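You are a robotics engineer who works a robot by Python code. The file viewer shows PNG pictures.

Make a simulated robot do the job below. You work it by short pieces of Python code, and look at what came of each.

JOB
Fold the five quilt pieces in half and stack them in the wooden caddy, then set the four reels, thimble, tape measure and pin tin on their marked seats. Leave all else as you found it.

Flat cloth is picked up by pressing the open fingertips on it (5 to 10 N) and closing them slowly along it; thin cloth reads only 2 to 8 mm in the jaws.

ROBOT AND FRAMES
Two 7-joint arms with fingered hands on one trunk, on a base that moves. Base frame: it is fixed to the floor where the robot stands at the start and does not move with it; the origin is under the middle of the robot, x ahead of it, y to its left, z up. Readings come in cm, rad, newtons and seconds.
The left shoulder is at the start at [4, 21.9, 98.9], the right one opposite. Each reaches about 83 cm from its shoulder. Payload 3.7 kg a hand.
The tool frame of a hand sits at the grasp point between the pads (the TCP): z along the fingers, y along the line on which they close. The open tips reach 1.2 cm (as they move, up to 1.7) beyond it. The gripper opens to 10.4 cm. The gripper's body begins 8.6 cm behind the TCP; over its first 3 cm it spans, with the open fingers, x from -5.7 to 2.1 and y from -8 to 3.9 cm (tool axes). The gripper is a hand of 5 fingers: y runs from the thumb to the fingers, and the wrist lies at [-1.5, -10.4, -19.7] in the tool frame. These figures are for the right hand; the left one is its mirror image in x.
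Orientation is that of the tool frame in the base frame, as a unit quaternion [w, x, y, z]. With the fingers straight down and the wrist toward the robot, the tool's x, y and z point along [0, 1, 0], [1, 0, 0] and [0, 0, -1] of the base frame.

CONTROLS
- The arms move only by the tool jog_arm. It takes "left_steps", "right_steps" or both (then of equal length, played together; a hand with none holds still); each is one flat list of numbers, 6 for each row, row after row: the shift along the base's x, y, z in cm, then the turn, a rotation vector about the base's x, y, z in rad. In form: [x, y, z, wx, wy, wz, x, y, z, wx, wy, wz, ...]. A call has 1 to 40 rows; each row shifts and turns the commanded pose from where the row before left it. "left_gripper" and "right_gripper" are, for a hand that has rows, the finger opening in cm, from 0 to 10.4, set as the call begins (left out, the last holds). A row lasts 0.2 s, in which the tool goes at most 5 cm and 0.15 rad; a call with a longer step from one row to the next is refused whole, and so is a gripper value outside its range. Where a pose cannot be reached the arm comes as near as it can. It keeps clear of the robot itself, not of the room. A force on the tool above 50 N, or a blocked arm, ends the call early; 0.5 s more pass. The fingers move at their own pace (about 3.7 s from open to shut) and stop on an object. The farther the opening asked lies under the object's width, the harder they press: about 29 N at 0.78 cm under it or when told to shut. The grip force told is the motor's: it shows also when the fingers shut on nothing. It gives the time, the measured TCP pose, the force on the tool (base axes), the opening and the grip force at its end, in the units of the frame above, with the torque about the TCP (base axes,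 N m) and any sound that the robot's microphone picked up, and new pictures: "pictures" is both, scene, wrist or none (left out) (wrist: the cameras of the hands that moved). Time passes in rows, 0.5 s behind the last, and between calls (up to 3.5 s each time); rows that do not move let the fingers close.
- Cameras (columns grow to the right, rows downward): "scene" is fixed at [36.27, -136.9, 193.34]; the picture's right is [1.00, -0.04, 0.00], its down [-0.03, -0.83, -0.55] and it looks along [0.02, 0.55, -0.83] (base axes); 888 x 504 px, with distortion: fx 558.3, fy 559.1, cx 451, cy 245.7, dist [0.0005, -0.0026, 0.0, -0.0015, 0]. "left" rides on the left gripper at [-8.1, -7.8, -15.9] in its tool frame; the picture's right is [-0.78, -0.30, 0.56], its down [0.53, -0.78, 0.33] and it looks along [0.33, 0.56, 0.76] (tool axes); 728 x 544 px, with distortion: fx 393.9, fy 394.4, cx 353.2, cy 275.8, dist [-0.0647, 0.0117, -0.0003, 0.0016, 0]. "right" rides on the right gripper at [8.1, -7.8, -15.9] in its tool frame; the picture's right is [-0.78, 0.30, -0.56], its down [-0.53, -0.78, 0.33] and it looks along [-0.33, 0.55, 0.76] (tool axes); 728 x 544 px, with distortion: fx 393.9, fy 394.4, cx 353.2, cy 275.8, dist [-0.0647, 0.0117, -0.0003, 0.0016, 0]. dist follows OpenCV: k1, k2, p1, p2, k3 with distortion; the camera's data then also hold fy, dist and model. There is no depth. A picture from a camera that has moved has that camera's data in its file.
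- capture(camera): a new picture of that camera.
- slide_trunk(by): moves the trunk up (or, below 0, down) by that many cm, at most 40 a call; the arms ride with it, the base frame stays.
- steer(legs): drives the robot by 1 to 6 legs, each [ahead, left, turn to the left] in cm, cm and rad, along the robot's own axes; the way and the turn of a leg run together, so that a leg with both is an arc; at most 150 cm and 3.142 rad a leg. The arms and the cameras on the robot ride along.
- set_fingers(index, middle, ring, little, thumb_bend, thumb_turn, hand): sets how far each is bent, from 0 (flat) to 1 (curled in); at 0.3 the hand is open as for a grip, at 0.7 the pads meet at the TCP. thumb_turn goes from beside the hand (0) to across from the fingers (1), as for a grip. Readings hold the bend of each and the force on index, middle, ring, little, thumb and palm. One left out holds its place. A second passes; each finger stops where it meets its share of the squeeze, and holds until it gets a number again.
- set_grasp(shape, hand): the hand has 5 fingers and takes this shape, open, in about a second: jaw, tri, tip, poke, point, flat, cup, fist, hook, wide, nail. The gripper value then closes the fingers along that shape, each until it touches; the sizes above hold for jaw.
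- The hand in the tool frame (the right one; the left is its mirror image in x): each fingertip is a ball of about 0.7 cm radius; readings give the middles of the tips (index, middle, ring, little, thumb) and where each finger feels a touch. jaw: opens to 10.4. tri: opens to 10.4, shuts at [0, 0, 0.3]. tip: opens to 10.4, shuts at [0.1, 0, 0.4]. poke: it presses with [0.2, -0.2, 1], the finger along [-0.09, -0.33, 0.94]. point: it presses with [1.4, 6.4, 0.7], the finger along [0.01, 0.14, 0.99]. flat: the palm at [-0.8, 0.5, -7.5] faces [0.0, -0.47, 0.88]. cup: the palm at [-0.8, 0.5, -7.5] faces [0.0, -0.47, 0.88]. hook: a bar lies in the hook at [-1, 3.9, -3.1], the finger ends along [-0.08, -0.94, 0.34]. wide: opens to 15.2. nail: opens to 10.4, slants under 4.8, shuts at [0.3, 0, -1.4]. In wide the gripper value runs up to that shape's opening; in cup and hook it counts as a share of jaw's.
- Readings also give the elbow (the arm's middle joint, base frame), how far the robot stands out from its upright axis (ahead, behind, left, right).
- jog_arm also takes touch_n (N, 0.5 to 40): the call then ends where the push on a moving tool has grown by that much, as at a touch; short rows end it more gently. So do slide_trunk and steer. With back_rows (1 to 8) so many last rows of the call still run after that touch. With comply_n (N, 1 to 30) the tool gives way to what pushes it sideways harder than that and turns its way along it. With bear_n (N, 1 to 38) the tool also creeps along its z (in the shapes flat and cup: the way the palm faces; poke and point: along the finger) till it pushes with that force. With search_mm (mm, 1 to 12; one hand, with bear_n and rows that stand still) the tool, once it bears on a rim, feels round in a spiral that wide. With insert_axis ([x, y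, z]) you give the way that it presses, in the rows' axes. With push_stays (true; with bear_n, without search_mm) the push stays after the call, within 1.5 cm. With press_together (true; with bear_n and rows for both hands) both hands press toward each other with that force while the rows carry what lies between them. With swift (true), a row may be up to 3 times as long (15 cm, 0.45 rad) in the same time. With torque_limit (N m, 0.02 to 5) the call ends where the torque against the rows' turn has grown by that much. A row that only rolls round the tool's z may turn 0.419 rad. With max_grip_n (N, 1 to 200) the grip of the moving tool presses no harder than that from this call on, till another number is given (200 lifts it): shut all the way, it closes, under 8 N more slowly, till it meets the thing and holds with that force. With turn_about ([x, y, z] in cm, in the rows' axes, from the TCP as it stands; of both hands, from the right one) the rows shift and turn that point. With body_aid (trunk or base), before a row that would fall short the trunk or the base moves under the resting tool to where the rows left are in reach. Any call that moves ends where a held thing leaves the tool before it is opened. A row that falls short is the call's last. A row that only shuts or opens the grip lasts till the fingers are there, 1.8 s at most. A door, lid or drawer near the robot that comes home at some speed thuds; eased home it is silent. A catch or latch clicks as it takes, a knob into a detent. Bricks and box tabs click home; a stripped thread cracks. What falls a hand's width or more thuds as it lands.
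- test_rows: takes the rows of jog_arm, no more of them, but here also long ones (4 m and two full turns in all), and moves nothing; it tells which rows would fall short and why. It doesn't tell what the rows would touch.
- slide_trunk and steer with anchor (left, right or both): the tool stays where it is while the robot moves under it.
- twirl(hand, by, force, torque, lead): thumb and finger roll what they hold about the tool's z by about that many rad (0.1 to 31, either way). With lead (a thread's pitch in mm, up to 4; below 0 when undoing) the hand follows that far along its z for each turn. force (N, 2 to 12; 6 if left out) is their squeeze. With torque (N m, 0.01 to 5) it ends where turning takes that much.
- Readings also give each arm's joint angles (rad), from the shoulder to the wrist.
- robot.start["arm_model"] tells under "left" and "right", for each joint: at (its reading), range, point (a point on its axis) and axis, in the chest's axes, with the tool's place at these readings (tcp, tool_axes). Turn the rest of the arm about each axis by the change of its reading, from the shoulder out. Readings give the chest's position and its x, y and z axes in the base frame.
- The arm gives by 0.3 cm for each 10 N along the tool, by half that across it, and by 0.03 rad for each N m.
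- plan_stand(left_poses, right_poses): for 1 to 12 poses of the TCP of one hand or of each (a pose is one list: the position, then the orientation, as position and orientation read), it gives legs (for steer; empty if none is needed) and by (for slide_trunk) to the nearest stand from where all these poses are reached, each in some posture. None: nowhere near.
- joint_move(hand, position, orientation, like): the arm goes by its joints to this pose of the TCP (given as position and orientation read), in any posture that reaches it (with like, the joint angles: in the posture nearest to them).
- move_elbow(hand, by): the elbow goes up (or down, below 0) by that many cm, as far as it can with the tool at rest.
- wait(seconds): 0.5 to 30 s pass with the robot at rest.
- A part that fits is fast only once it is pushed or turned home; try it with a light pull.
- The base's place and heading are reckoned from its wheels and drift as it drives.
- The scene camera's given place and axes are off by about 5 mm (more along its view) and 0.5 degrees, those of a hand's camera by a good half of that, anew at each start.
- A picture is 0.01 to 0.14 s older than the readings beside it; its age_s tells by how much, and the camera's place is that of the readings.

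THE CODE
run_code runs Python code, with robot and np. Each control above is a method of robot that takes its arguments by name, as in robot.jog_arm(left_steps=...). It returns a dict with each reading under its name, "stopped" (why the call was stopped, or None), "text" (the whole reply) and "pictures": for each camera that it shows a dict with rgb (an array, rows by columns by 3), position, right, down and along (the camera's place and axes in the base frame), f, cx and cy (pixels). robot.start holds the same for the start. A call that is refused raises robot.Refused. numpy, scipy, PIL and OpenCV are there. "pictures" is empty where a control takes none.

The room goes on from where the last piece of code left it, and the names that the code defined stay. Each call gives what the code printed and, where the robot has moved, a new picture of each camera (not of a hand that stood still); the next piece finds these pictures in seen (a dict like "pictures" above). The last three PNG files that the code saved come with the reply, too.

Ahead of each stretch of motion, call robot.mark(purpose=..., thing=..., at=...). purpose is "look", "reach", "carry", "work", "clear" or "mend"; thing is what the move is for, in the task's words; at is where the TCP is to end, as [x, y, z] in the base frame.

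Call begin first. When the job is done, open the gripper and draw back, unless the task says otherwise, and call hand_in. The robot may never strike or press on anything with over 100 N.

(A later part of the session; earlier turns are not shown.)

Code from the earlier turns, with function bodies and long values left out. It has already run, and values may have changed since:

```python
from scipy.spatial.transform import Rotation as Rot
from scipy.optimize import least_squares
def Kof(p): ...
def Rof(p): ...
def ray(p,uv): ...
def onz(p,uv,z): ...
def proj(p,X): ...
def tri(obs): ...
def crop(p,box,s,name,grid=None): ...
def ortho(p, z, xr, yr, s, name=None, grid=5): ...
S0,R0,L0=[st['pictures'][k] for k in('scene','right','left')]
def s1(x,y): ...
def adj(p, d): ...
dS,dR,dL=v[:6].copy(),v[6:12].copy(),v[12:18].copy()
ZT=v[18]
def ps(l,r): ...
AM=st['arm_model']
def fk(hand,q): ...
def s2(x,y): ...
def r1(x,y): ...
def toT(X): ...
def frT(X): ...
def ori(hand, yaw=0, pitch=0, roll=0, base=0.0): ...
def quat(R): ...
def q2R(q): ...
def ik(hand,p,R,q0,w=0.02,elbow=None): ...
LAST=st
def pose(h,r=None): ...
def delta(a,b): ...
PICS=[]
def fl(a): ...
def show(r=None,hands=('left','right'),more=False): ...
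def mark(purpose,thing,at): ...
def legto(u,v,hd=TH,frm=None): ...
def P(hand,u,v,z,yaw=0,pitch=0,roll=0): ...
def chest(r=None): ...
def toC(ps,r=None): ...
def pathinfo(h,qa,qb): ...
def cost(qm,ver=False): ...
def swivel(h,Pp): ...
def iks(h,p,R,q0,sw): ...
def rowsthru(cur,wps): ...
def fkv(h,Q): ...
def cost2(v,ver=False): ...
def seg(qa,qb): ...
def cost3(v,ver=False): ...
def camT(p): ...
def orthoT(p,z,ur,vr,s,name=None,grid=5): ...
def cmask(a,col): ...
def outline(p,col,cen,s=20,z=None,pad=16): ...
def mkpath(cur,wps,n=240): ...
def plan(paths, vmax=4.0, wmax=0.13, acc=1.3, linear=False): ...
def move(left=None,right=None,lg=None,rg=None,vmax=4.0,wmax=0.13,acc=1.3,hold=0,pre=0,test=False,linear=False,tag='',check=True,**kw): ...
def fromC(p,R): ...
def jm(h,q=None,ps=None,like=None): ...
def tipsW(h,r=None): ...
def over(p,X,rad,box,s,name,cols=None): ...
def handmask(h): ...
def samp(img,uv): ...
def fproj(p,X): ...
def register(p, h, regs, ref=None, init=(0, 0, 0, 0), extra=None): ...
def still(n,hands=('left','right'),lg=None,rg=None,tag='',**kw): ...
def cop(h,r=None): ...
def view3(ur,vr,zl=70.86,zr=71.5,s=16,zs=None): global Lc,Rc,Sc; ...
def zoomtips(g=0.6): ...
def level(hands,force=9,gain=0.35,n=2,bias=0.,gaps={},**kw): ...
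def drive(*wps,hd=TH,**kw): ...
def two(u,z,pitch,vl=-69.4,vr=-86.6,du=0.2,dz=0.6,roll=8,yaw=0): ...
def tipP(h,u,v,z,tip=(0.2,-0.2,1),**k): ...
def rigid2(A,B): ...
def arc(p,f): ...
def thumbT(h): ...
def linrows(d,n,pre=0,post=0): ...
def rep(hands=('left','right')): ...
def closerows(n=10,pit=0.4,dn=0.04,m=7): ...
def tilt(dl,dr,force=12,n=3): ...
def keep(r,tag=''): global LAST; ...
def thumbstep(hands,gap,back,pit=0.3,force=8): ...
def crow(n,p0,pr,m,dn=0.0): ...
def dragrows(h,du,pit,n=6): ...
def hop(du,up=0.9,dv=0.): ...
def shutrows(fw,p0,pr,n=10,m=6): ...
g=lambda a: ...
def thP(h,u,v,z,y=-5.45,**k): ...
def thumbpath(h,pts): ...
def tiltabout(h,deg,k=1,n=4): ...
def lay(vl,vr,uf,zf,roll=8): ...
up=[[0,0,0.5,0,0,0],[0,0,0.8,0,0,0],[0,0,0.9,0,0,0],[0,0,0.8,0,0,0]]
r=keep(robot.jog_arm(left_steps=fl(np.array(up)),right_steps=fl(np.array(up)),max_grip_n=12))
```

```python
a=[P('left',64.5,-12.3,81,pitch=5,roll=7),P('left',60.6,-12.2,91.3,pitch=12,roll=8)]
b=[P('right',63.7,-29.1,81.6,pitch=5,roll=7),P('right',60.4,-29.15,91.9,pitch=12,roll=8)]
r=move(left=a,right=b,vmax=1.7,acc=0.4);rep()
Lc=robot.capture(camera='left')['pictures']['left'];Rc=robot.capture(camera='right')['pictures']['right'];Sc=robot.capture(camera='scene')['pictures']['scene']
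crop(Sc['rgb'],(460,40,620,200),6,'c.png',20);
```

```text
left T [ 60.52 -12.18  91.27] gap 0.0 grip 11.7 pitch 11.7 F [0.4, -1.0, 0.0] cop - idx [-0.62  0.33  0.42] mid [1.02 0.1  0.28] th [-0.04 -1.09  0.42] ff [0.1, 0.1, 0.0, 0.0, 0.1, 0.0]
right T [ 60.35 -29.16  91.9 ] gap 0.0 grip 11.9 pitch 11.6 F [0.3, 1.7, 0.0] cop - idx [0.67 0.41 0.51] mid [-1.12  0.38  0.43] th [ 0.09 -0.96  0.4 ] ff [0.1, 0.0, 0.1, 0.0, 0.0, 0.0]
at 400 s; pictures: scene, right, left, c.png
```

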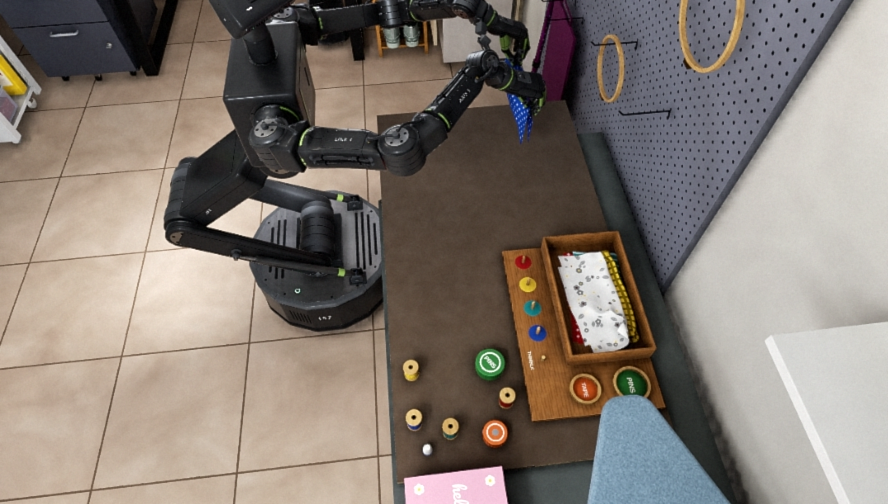

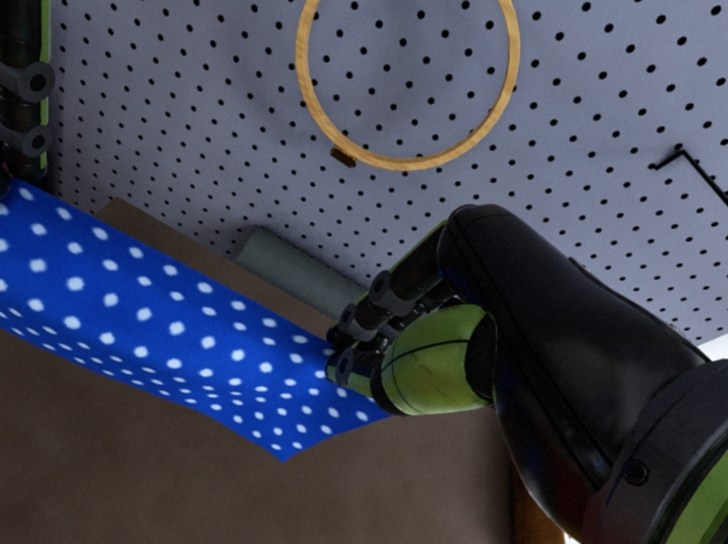

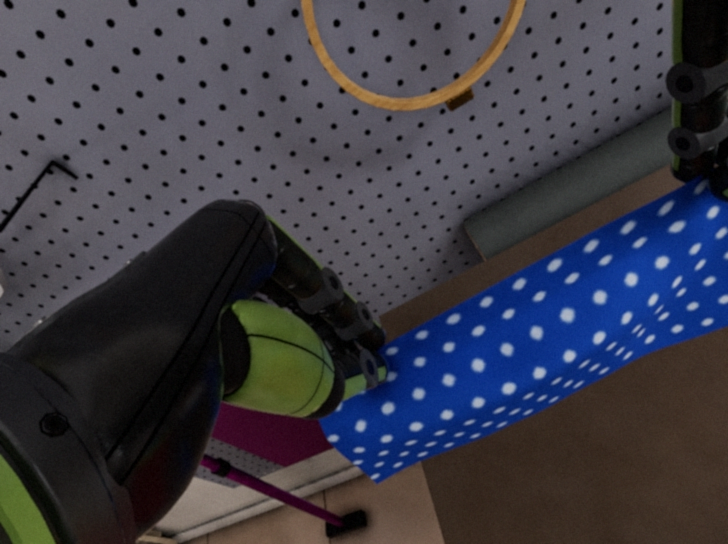

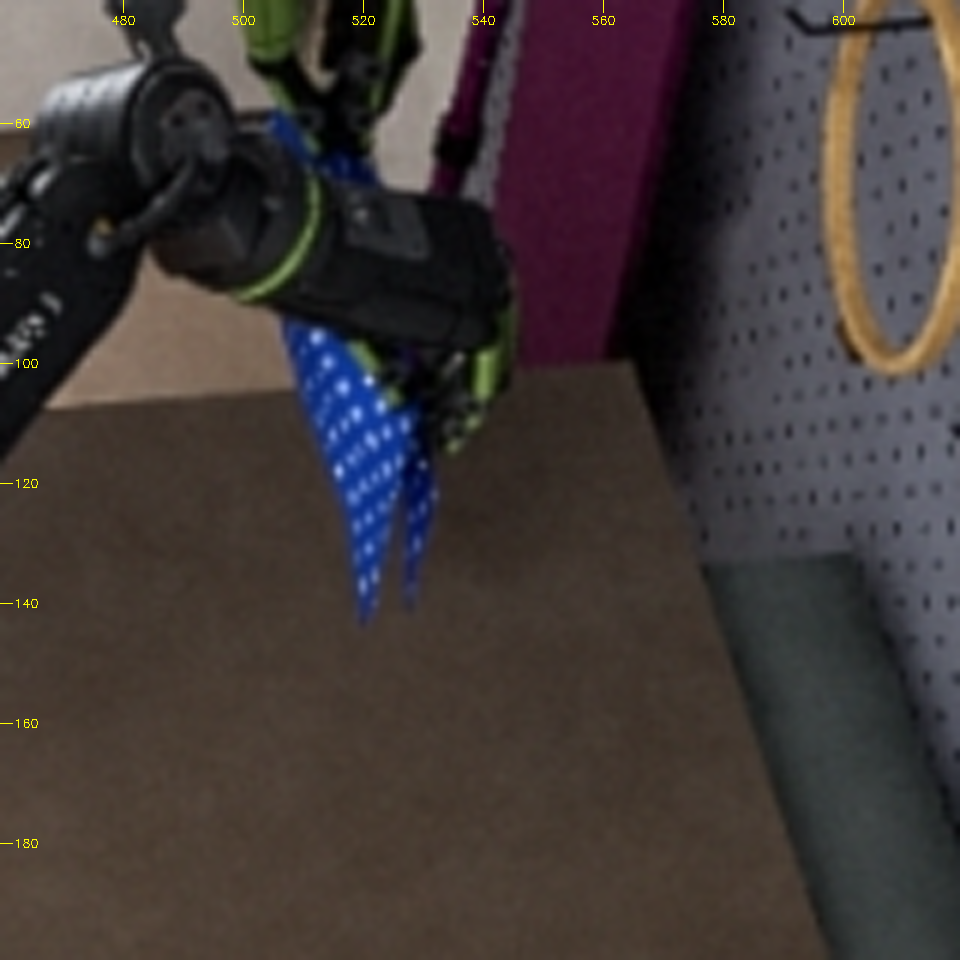

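```python
mark('carry','blue quilt piece',frT([61,-86.6,91.9]))
r=drive((-9.8,-39),(-9.6,-56),(-7.3,-77.2),hd=0.058);rep();print(toT(list(LAST['robot x, y, heading'][:2])+[0]),LAST['robot x, y, heading'],toT(LAST['right_elbow']))
view3((46,84),(-100,-56),zl=77.1,zr=77.7,s=12,zs=77.1)
crop(Sc['rgb'],(520,190,680,370),5,'c.png',20);
```

```text
left T [ 61.38 -69.72  91.27] gap 0.0 grip 12.2 pitch 12.0 F [0.2, -0.9, -0.2] cop - idx [-0.62  0.33  0.42] mid [1.02 0.1  0.28] th [-0.04 -1.09  0.42] ff [0.1, 0.0, 0.1, 0.0, 0.1, 0.0]
right T [ 61.03 -86.68  91.88] gap 0.0 grip 11.4 pitch 11.9 F [0.1, 1.5, 0.1] cop - idx [0.67 0.41 0.51] mid [-1.12  0.38  0.43] th [ 0.09 -0.96  0.4 ] ff [0.1, 0.1, 0.0, 0.1, 0.0, 0.0]
[ -6.96 -76.71   0.  ] [-1.42, -77.01, 0.05] [  25.49 -110.73  104.09]
at 406 s; pictures: scene, right, left, o1.png, c.png
```

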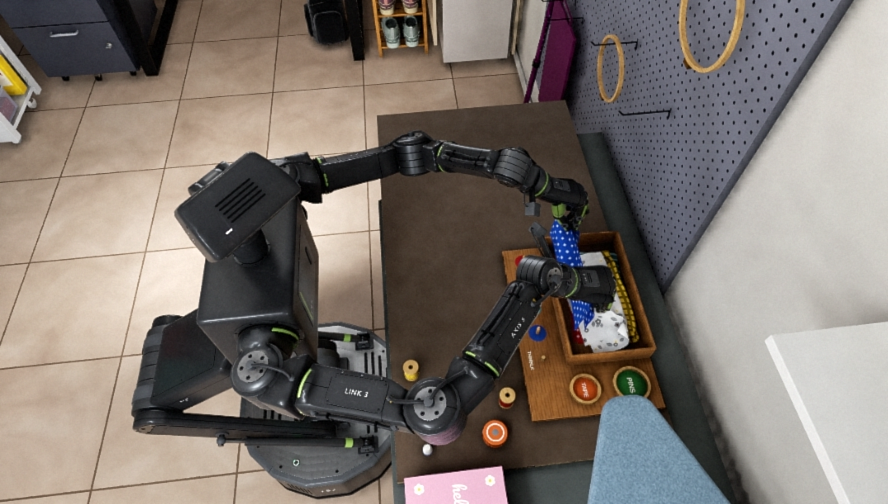

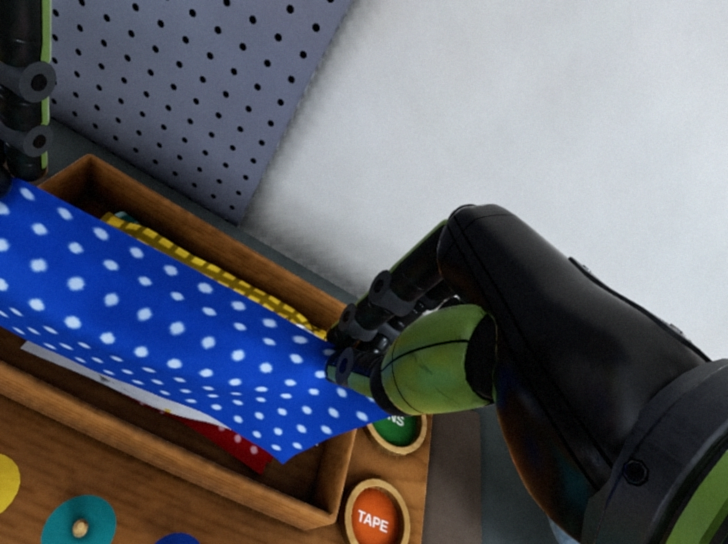

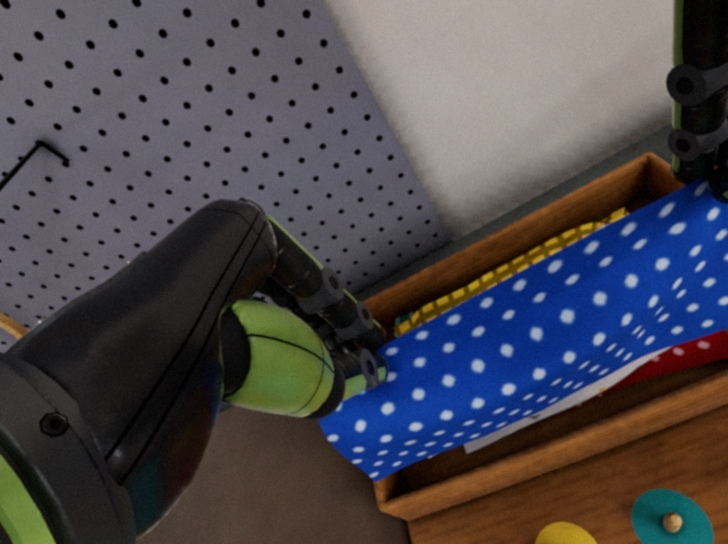

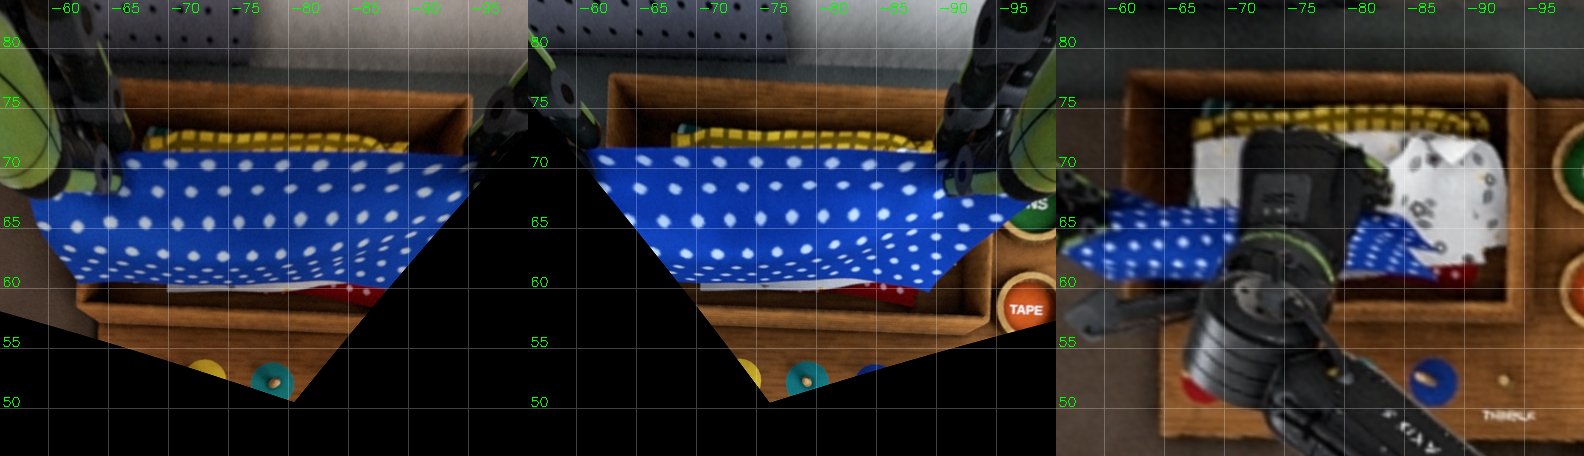

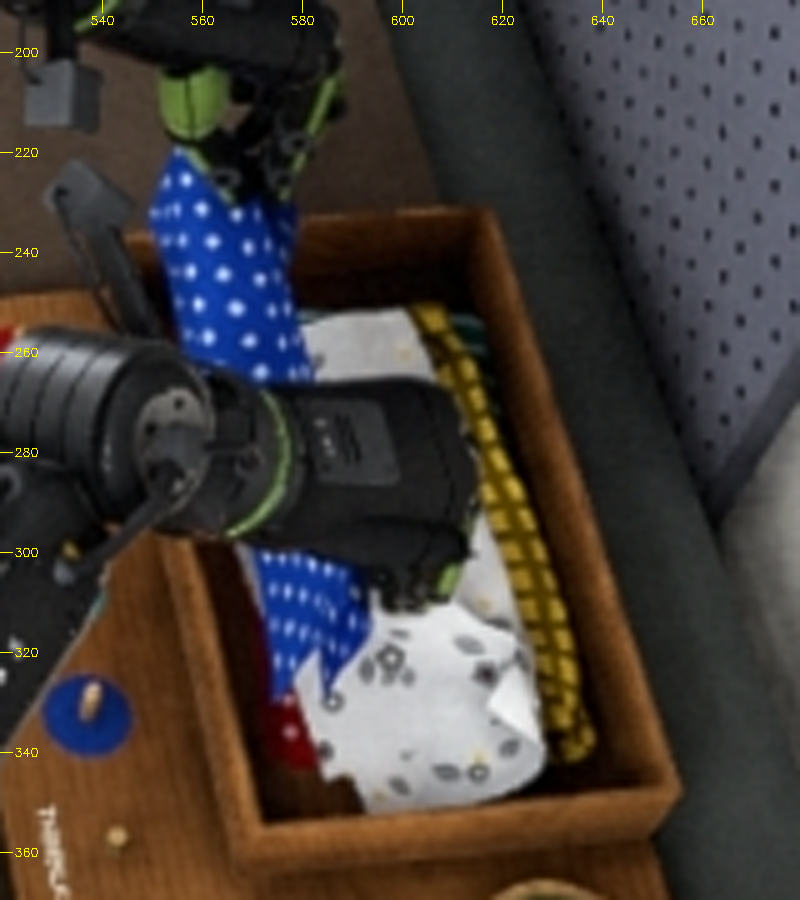

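```python
mark('carry','blue quilt piece',frT([71.8,-87.7,78.6]))
vl,vr=-70.85,-87.7
W=[two(60.7,87.6,12,vl,vr),two(60.9,85.7,13,vl,vr),two(62.0,84.1,16,vl,vr),two(65.2,81.9,21,vl,vr),two(69.0,79.7,27,vl,vr)]
r=move(left=[w[0] for w in W],right=[w[1] for w in W],vmax=1.2,acc=0.3);rep()
view3((46,84),(-100,-56),zl=74.3,zr=74.9,s=12,zs=74.3)
crop(Sc['rgb'],(520,190,680,370),5,'c.png',20);
```

```text
left T [ 69.18 -70.93  79.63] gap 0.0 grip 12.5 pitch 25.9 F [-0.2, 0.3, 0.1] cop - idx [-0.62  0.33  0.42] mid [1.06 0.17 0.22] th [-0.04 -1.09  0.42] ff [0.0, 0.0, 0.0, 0.0, 0.0, 0.1]
right T [ 68.75 -87.67  80.24] gap 0.0 grip 12.1 pitch 25.7 F [0.4, 0.3, 0.2] cop - idx [0.72 0.4  0.42] mid [-1.12  0.38  0.43] th [ 0.09 -0.96  0.4 ] ff [0.0, 0.0, 0.1, 0.0, 0.0, 0.0]
at 410 s; pictures: scene, right, left, o1.png, c.png
```

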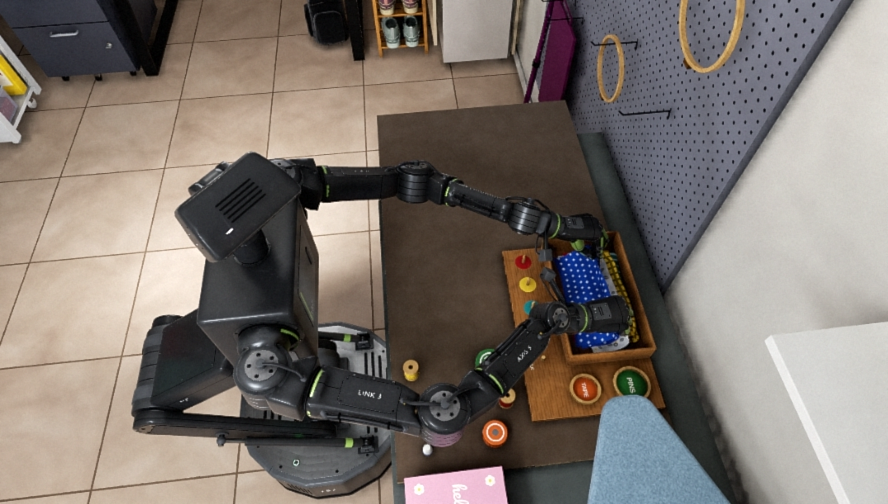

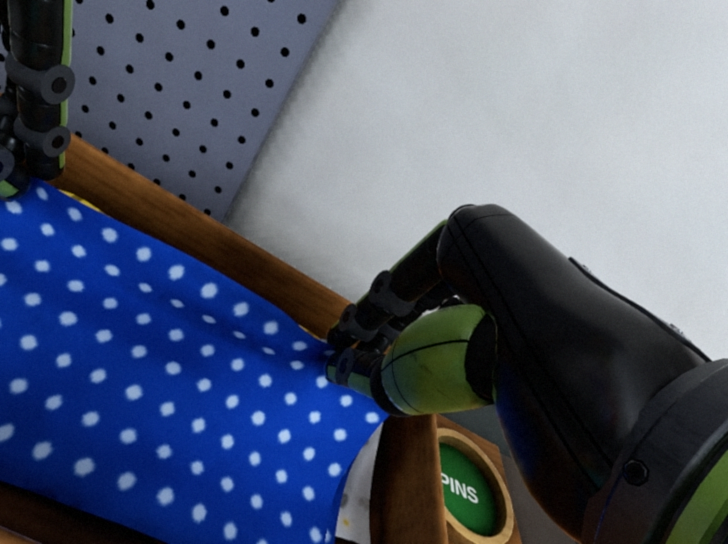

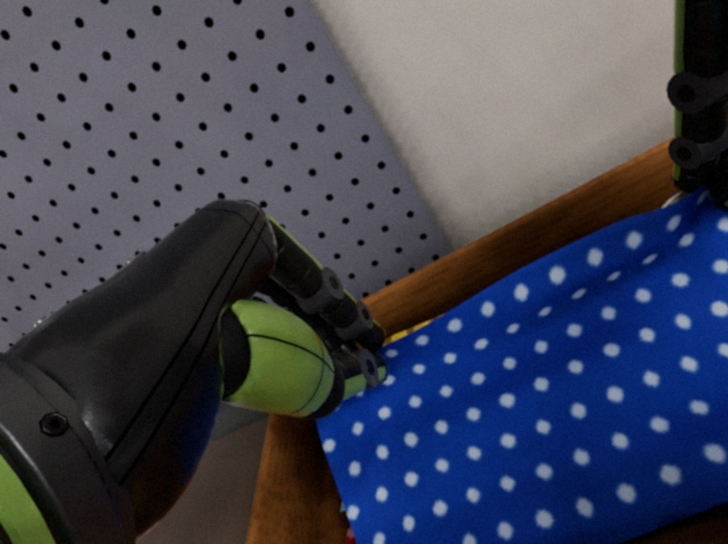

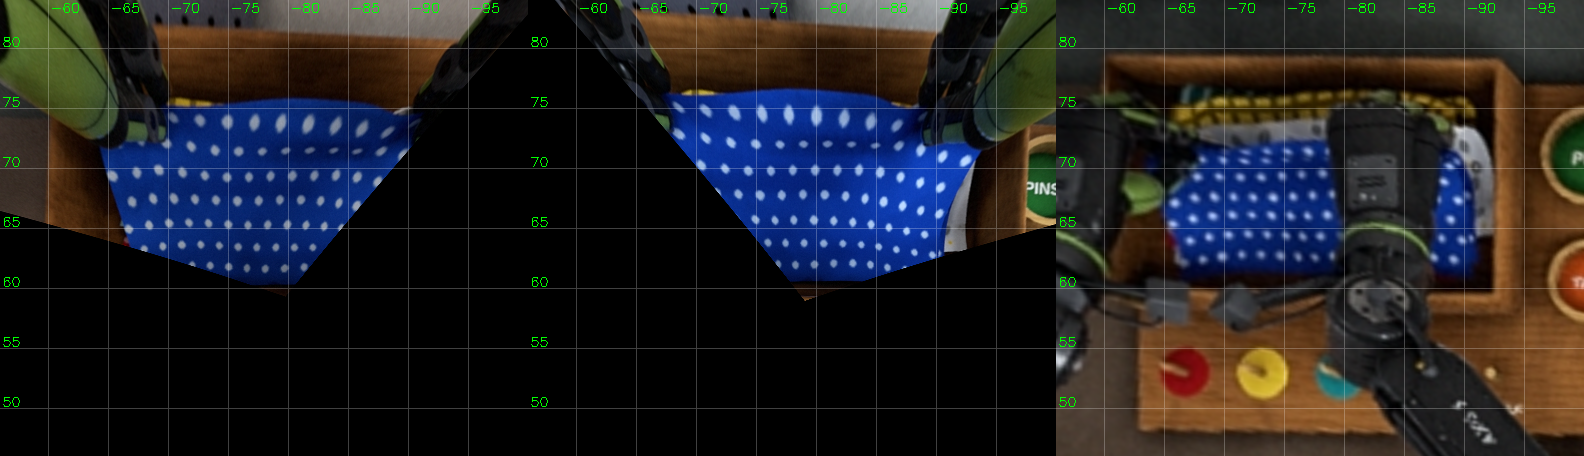

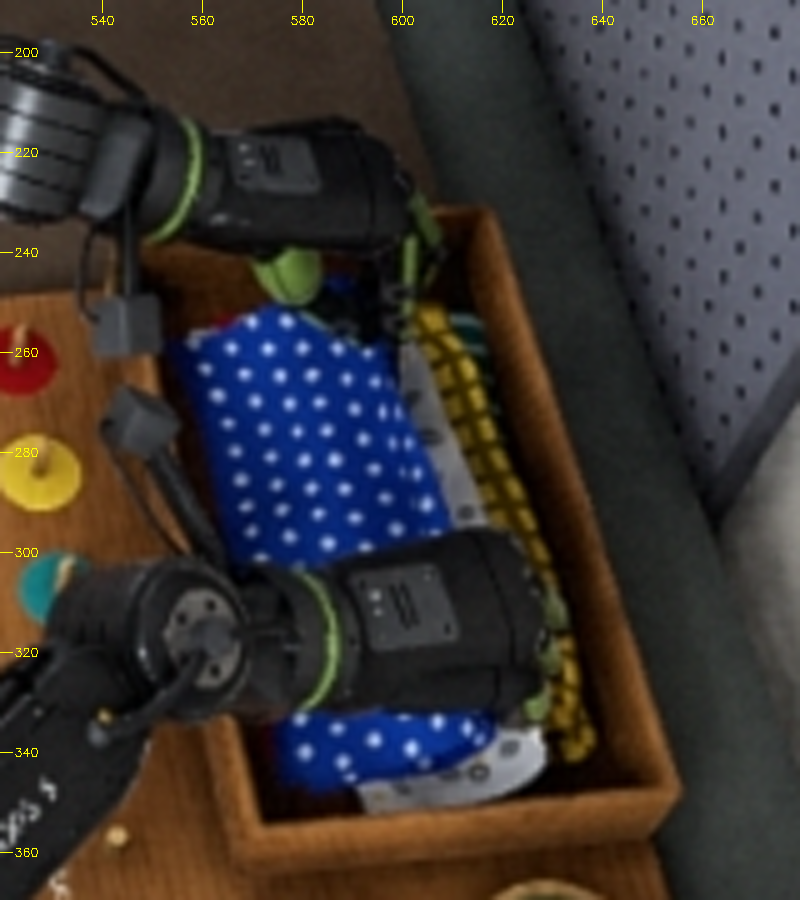

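```python
W=[two(71.7,77.9,30,vl,vr)]
r=move(left=[w[0] for w in W],right=[w[1] for w in W],vmax=0.9,acc=0.3);rep()
mark('clear','blue quilt piece',frT([69,-87.7,86]))
W=[two(72.2,78.5,30,vl,vr)]
r=move(left=[w[0] for w in W],right=[w[1] for w in W],lg=2.0,rg=2.0,vmax=0.2,acc=0.1,pre=1);rep()
view3((46,84),(-100,-56),zl=74.8,zr=75.4,s=12,zs=74.8)
crop(Sc['rgb'],(520,190,680,370),5,'c.png',20);
```

```text
left T [ 71.96 -70.79  77.98] gap 0.0 grip 12.2 pitch 28.0 F [0.1, -0.2, -0.3] cop - idx [-0.62  0.33  0.42] mid [1.06 0.17 0.22] th [-0.04 -1.09  0.42] ff [0.0, 0.0, 0.1, 0.0, 0.0, 0.0]
right T [ 71.52 -87.8   78.52] gap 0.0 grip 11.3 pitch 28.3 F [-0.1, 0.5, -0.1] cop - idx [0.72 0.4  0.42] mid [-1.12  0.38  0.43] th [ 0.09 -0.96  0.4 ] ff [0.1, 0.0, 0.0, 0.0, 0.0, 0.0]
left T [ 72.36 -70.82  78.43] gap 2.03 grip 0.1 pitch 28.4 F [-0.2, 0.5, 0.0] cop - idx [-0.76  1.7   0.45] mid [1.1  1.68 0.4 ] th [-0.06 -1.76  0.27] ff [0.0, 0.1, 0.0, 0.0, 0.1, 0.1]
right T [ 71.98 -87.61  79.05] gap 2.15 grip 0.1 pitch 28.4 F [0.0, 0.3, 0.3] cop - idx [0.59 1.76 0.36] mid [-1.06  1.68  0.33] th [ 0.04 -1.83  0.27] ff [0.1, 0.0, 0.1, 0.1, 0.1, 0.1]
at 414 s; pictures: scene, right, left, o1.png, c.png
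```

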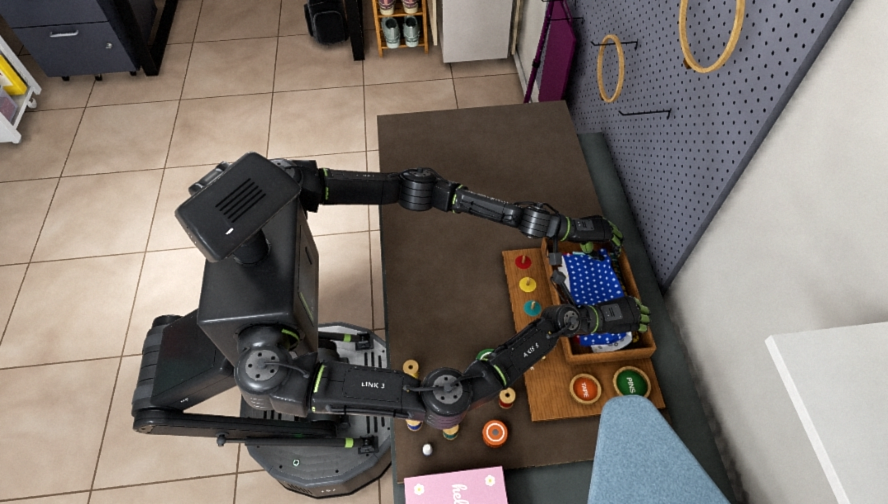

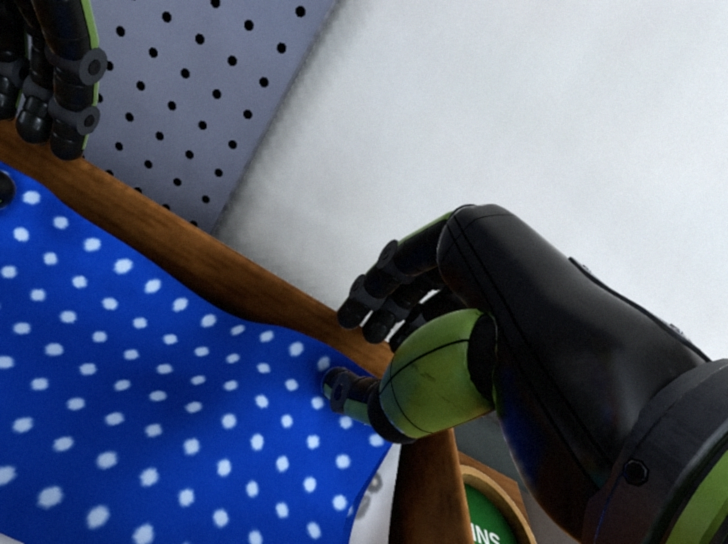

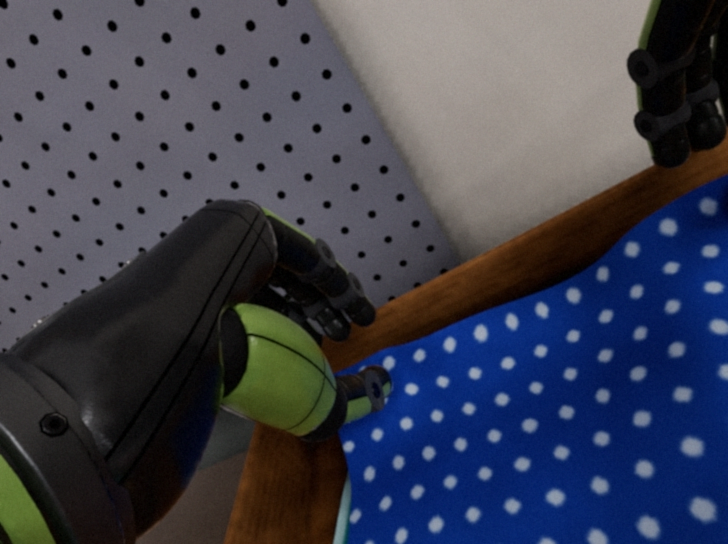

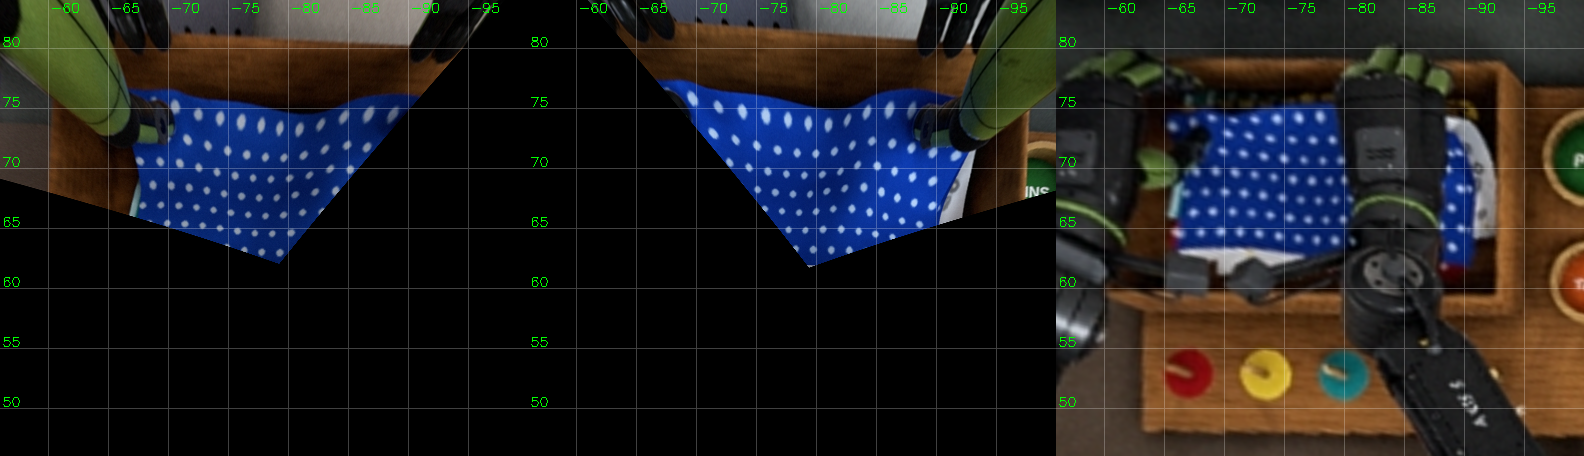

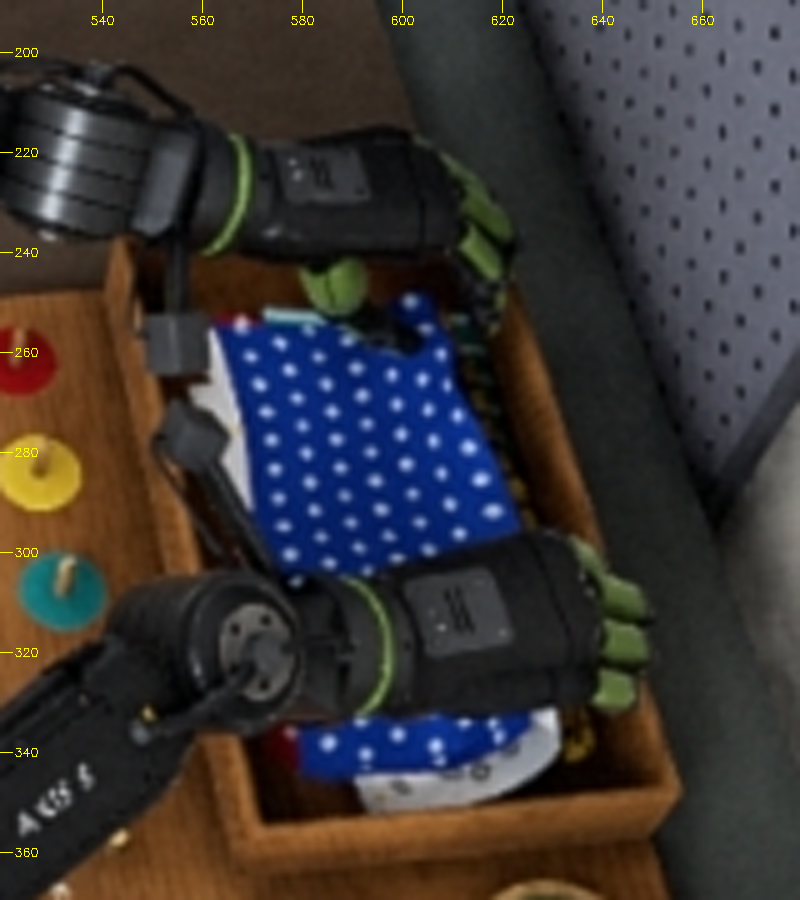

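```python
print({k:v for k,v in LAST.items() if k not in('pictures','text')})
crop(S0['rgb'],(385,335,675,485),5,'a.png',20);
```

```text
{'stopped': None, 'clock': 413.5, 'left_position': [77.27, -65.43, 78.43], 'left_orientation': [0.224, 0.67, 0.692, 0.145], 'left_contact_force': [-0.2, 0.5, 0.0], 'left_torque': [-0.06, -0.02, -0.07], 'left_finger_gap': 2.03, 'left_finger_force': 0.1, 'left_shape': 'jaw', 'left_bend': [0.62, 0.62, 0.62, 0.62, 0.62, 1.0], 'left_finger forces': [0.0, 0.1, 0.0, 0.0, 0.1, 0.1], 'left_fingertips': [[-0.76, 1.7, 0.45], [1.1, 1.68, 0.4], [2.84, 1.82, -0.01], [4.21, 1.96, -1.2], [-0.06, -1.76, 0.27]], 'left_joint angles': [1.239, 0.152, -1.068, 0.803, 0.29, -0.635, 0.934], 'left_elbow': [31.4, -50.29, 89.11], 'right_position': [78.1, -82.2, 79.05], 'right_orientation': [0.128, 0.643, 0.718, 0.234], 'right_contact_force': [0.0, 0.3, 0.3], 'right_torque': [-0.05, 0.05, -0.03], 'right_finger_gap': 2.15, 'right_finger_force': 0.1, 'right_shape': 'jaw', 'right_bend': [0.63, 0.62, 0.62, 0.62, 0.62, 1.0], 'right_finger forces': [0.1, 0.0, 0.1, 0.1, 0.1, 0.1], 'right_fingertips': [[0.59, 1.76, 0.36], [-1.06, 1.68, 0.33], [-2.78, 1.75, -0.05], [-4.36, 1.99, -1.22], [0.04, -1.83, 0.27]], 'right_joint angles': [1.44, 0.262, -1.58, 0.841, 0.553, -0.51, 1.192], 'right_elbow': [34.9, -103.42, 94.4], "left joints allow a turn about the tool's z of": [0.349, -0.698], "right joints allow a turn about the tool's z of": [0.873, -0.175], 'trunk travel left (down, up)': [-22.1, 25.0], 'robot x, y, heading': [-1.42, -77.01, 0.05], 'stands out': [83.0, 43.0, 33.0, 35.0], 'chest position': [-1.12, -77.04, 98.39], 'chest axes': [[0.9986, 0.0527, -0.0032], [-0.0527, 0.9986, 0.0002], [0.0032, -0.0001, 1.0]]}
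at 414 s; pictures: a.png
```

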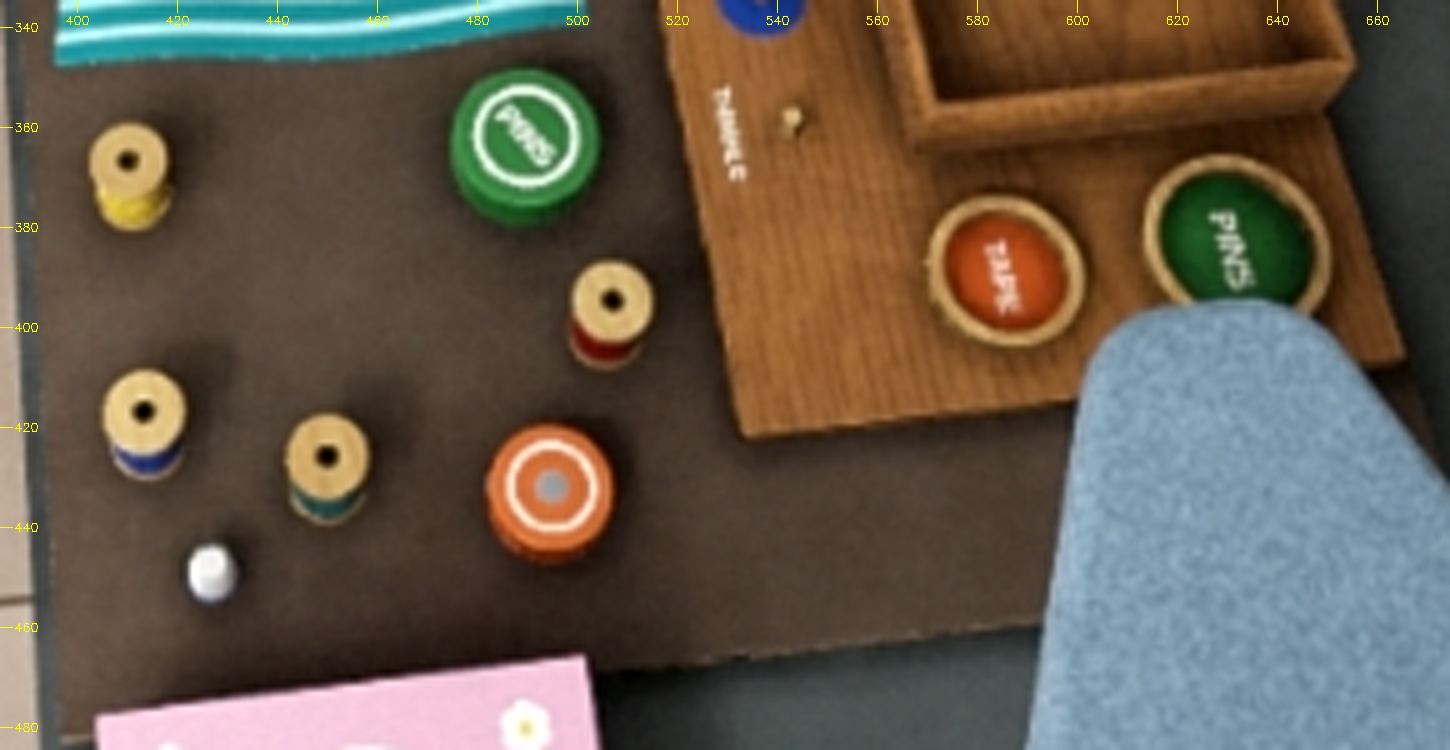

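```python
Sm=adj(S0,dS)
def cyl(top,bot,dpx):
    # fit centre,height,radius: top centre pixel, lowest pixel of the foot, diameter in px
    def f(x):
        u,v,h,r=x;c=frT([u,v,ZT+h]);th=np.linspace(0,2*np.pi,200)
        ring=np.c_[r*np.cos(th),r*np.sin(th),0*th]
        a=proj(Sm,c+ring);b=proj(Sm,frT([u,v,ZT])+ring)
        return list(proj(Sm,c)-top)+[b[:,1].max()-bot,np.ptp(a[:,0])-dpx]
    return least_squares(f,[30,-100,4,1.8]).x
IT={}
for n,t,b,d in [('yellow',(410.3,366.5),380.7,15.8),('blue',(413.3,416.7),430.3,16.6),('teal',(450,425.6),439.3,16.6),('red',(507,394.6),408.3,16.4),('tin',(490,362),380,29.5),('tape',(495,431.5),447.5,25.4),('thimble',(426.6,447),455.3,9.6)]:
    IT[n]=cyl(np.array(t),b,d);print(n,IT[n])
for n,px,z in [('tapeseat',(586,388.8),72.9),('pinseat',(632,382.5),72.9),('thpeg',(543,358),73.5)]:
    print(n,toT(onz(Sm,px,z)))
print('tape rim',[toT(onz(Sm,p,73.2)) for p in[(570.3,388),(601.7,389),(573,388),(598.8,389)]])
print('pins rim',[toT(onz(Sm,p,73.2)) for p in[(613.3,381),(650.7,384),(616.3,381),(647.7,384)]])
for z in (78,80): print('box',z,[toT(onz(Sm,p,z)) for p in[(404,478),(501.5,465.5)]])
for z in (84,88,92): print('iron',z,[np.round(toT(onz(Sm,p,z))[:2],1) for p in[(590,484),(601,413),(612,398),(632,394.5),(646,398),(675,431)]])
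print(AM['right']['range'])
print([(i,t,k) for i,(t,k,p) in enumerate(PICS)][-5:])
```

```text
yellow [ 23.01 -91.46   4.11   1.75]
blue [  22.86 -102.57    3.89    1.75]
teal [  30.36 -105.33    4.05    1.74]
red [  43.36 -100.04    3.82    1.77]
tin [ 40.99 -91.7    2.38   3.34]
tape [  39.73 -107.14    2.38    2.68]
thimble [  25.11 -108.8     2.8     0.99]
tapeseat [  61.25 -100.09   72.9 ]
pinseat [ 71.82 -99.82  72.9 ]
thpeg [ 53.1  -92.16  73.5 ]
tape rim [array([ 57.76, -99.62,  73.2 ]), array([  64.61, -100.62,   73.2 ]), array([ 58.35, -99.69,  73.2 ]), array([  63.97, -100.54,   73.2 ])]
pins rim [array([ 67.66, -99.12,  73.2 ]), array([  75.75, -100.71,   73.2 ]), array([ 68.32, -99.19,  73.2 ]), array([  75.08, -100.64,   73.2 ])]
box 78 [array([  20.3 , -115.19,   78.  ]), array([  39.48, -115.02,   78.  ])]
box 80 [array([  20.41, -115.6 ,   80.  ]), array([  39.25, -115.44,   80.  ])]
iron 84 [array([  54.4, -121.3]), array([  59.8, -108.8]), array([  62.7, -106.1]), array([  66.9, -105.8]), array([  69.5, -106.8]), array([  73.1, -113.7])]
iron 88 [array([  53.4, -121.9]), array([  58.6, -109.9]), array([  61.4, -107.3]), array([  65.4, -107. ]), array([  67.9, -108. ]), array([  71.4, -114.7])]
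iron 92 [array([  52.4, -122.5]), array([  57.3, -111. ]), array([  60.1, -108.5]), array([  64. , -108.3]), array([  66.3, -109.2]), array([  69.7, -115.6])]
[[-1.15192, 2.96706], [-0.40143, 2.56563], [-2.56563, 2.56563], [0.03491, 2.51327], [-2.86234, 2.86234], [-2.00713, 2.00713], [-3.00197, 3.00197]]
[(3, '', 'left'), (4, '', 'scene'), (5, '', 'scene'), (6, '', 'scene'), (7, '', 'scene')]
at 414 s; pictures: none, as the robot has not moved
```

```python
def toCs(ps,st):
    u,v,hd,cz=st;c=frT([u,v,cz]);A=Rot.from_euler('z',hd).as_matrix();return A.T@(ps[0]-c),A.T@ps[1]
lim=np.array(AM['right']['range'])
def marg(q): return np.min(np.minimum(q-lim[:,0],lim[:,1]-q))
q0=np.array(LAST['right_joint angles'])
TG={'red':(43.4,-100,74.6),'yellow':(23,-91.5,74.6),'teal':(30.4,-105.3,74.6),'blue':(22.9,-102.6,74.6),'thimble':(25.1,-108.8,73.4),'pr':(53.1,-65.8,76),'pr+':(53.1,-65.8,81),'pb':(53.1,-85.5,76),'pt':(53.1,-92.2,75),'tape':(39.7,-107.1,73.3),'tin':(41,-91.7,73.3),'tseat':(61.3,-100.1,75),'pseat':(71.8,-99.8,75)}
def scan(st,names,yaws=(0,20),sws=(1.6,2.0,2.4),pitch=0):
    for n in names:
        out=[]
        for y in yaws:
            for sw in sws:
                p,R=toCs(P('right',*TG[n],yaw=y,pitch=pitch),st);q,e=iks('right',p,R,q0,sw);Pp=fk('right',q)[2]
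                A=Rot.from_euler('z',st[2]).as_matrix();E=toT(frT([st[0],st[1],st[3]])+A@Pp[3])
                out.append('y%d s%.1f e%.1f m%.2f E(%d,%d,%d)'%(y,sw,e,marg(q),*E))
        print(n,np.round(Pp[5]),' | '.join(out))
print(swivel('right',fk('right',q0)[2]),fk('right',q0)[2])
scan((-7,-76.7,0.05,112),TG,sws=(1.2,1.7,2.2))
```

```text
1.578164861684606 [[  3.91 -14.84   0.1 ]
 [  3.91 -21.69   0.11]
 [ 13.02 -24.17  -1.07]
 [ 34.79 -28.    -3.92]
 [ 43.65 -24.55  -5.14]
 [ 60.16 -13.66  -7.46]
 [ 65.19 -12.96  -9.56]]
red [ 42. -27. -18.] y0 s1.2 e0.0 m0.47 E(18,-121,109) | y0 s1.7 e0.0 m0.70 E(13,-122,99) | y0 s2.2 e0.0 m0.70 E(8,-117,90) | y20 s1.2 e0.0 m0.49 E(16,-122,109) | y20 s1.7 e0.0 m0.76 E(11,-123,99) | y20 s2.2 e0.0 m0.76 E(8,-118,90)
yellow [ 21. -19. -18.] y0 s1.2 e0.0 m0.07 E(21,-117,108) | y0 s1.7 e0.0 m0.07 E(12,-122,98) | y0 s2.2 e0.0 m0.07 E(2,-120,89) | y20 s1.2 e0.0 m0.07 E(17,-122,108) | y20 s1.7 e0.0 m0.08 E(7,-124,98) | y20 s2.2 e0.0 m0.08 E(-1,-120,89)
teal [ 29. -33. -18.] y0 s1.2 e0.0 m0.29 E(7,-128,109) | y0 s1.7 e0.0 m0.29 E(0,-127,99) | y0 s2.2 e0.0 m0.29 E(-5,-120,89) | y20 s1.2 e0.0 m0.36 E(4,-129,109) | y20 s1.7 e0.0 m0.36 E(-2,-127,99) | y20 s2.2 e0.0 m0.36 E(-5,-120,89)
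blue [ 21. -30. -18.] y0 s1.2 e0.0 m0.07 E(4,-128,108) | y0 s1.7 e0.0 m0.07 E(-5,-127,98) | y0 s2.2 e0.0 m0.06 E(-12,-119,89) | y20 s1.2 e0.0 m0.13 E(0,-129,108) | y20 s1.7 e0.0 m0.13 E(-8,-126,98) | y20 s2.2 e0.0 m0.13 E(-13,-118,89)
thimble [ 24. -37. -19.] y0 s1.2 e0.0 m0.22 E(-1,-129,108) | y0 s1.7 e0.0 m0.22 E(-9,-126,98) | y0 s2.2 e0.0 m0.22 E(-13,-117,89) | y20 s1.2 e0.0 m0.31 E(-3,-130,108) | y20 s1.7 e0.0 m0.31 E(-10,-126,98) | y20 s2.2 e0.0 m0.31 E(-12,-118,88)
pr [ 51.   7. -16.] y0 s1.2 e0.0 m0.13 E(26,-88,106) | y0 s1.7 e0.0 m0.18 E(25,-90,102) | y0 s2.2 e0.0 m0.15 E(23,-89,98) | y20 s1.2 e0.0 m0.23 E(27,-92,107) | y20 s1.7 e0.0 m0.28 E(26,-93,102) | y20 s2.2 e0.0 m0.25 E(23,-92,97)
pr+ [ 51.   7. -11.] y0 s1.2 e0.0 m0.18 E(27,-90,110) | y0 s1.7 e0.0 m0.22 E(26,-91,104) | y0 s2.2 e0.0 m0.18 E(24,-90,99) | y20 s1.2 e0.0 m0.27 E(27,-93,110) | y20 s1.7 e0.0 m0.32 E(27,-94,104) | y20 s2.2 e0.0 m0.27 E(24,-93,99)
pb [ 51. -13. -16.] y0 s1.2 e0.0 m0.53 E(26,-107,109) | y0 s1.7 e0.0 m0.79 E(24,-109,101) | y0 s2.2 e0.0 m0.70 E(21,-106,93) | y20 s1.2 e0.0 m0.54 E(26,-109,109) | y20 s1.7 e0.0 m0.85 E(23,-111,101) | y20 s2.2 e0.0 m0.75 E(20,-108,93)
pt [ 51. -19. -17.] y0 s1.2 e0.0 m0.53 E(24,-112,108) | y0 s1.7 e0.0 m0.94 E(21,-113,100) | y0 s2.2 e0.0 m0.83 E(18,-110,93) | y20 s1.2 e0.0 m0.54 E(24,-113,108) | y20 s1.7 e0.0 m0.99 E(21,-114,100) | y20 s2.2 e0.0 m0.86 E(18,-111,93)
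tape [ 38. -35. -19.] y0 s1.2 e0.0 m0.50 E(11,-126,109) | y0 s1.7 e0.0 m0.64 E(6,-125,99) | y0 s2.2 e0.0 m0.64 E(2,-120,89) | y20 s1.2 e0.0 m0.54 E(10,-126,108) | y20 s1.7 e0.0 m0.72 E(5,-126,99) | y20 s2.2 e0.0 m0.72 E(2,-120,89)
tin [ 39. -19. -19.] y0 s1.2 e0.0 m0.43 E(22,-116,109) | y0 s1.7 e0.0 m0.64 E(17,-118,99) | y0 s2.2 e0.0 m0.64 E(11,-115,89) | y20 s1.2 e0.0 m0.45 E(20,-118,109) | y20 s1.7 e0.0 m0.67 E(15,-120,99) | y20 s2.2 e0.0 m0.67 E(10,-116,89)
tseat [ 60. -27. -17.] y0 s1.2 e0.0 m0.60 E(25,-110,106) | y0 s1.7 e0.0 m0.82 E(23,-110,101) | y0 s2.2 e0.0 m0.76 E(22,-108,97) | y20 s1.2 e0.0 m0.62 E(25,-110,106) | y20 s1.7 e0.0 m0.67 E(24,-110,101) | y20 s2.2 e0.0 m0.67 E(23,-108,98)
pseat [ 62. -25. -18.] y0 s1.2 e4.9 m0.10 E(26,-99,102) | y0 s1.7 e4.9 m0.10 E(26,-99,102) | y0 s2.2 e4.9 m0.10 E(26,-99,102) | y20 s1.2 e5.8 m0.10 E(26,-100,102) | y20 s1.7 e5.8 m0.10 E(26,-100,102) | y20 s2.2 e5.8 m0.10 E(26,-100,102)
at 414 s; pictures: none, as the robot has not moved
```

```python
mark('clear','blue quilt piece',pose('right')[0]+[0,0,15])
r=keep(robot.slide_trunk(by=15));print(r['stopped'],r['chest position']);rep()
view3((46,84),(-106,-56),zl=75,zr=75.6,s=10,zs=75)
Lb,Rb,Sb=Lc,Rc,Sc
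crop(Sc['rgb'],(520,190,680,370),5,'c.png',20);
```

```text
None [-1.0, -77.03, 113.23]
left T [ 72.39 -70.89  93.37] gap 2.03 grip 0.0 pitch 28.4 F [-0.1, -0.1, -0.1] cop - idx [-0.76  1.7   0.45] mid [1.1  1.68 0.4 ] th [-0.06 -1.76  0.27] ff [0.1, 0.1, 0.1, 0.1, 0.0, 0.0]
right T [ 72.07 -87.66  94.01] gap 2.15 grip 0.0 pitch 28.3 F [0.1, 0.0, 0.2] cop - idx [0.59 1.76 0.36] mid [-1.06  1.68  0.33] th [ 0.04 -1.83  0.27] ff [0.0, 0.1, 0.0, 0.1, 0.0, 0.0]
at 416 s; pictures: scene, right, left, o1.png, c.png
```

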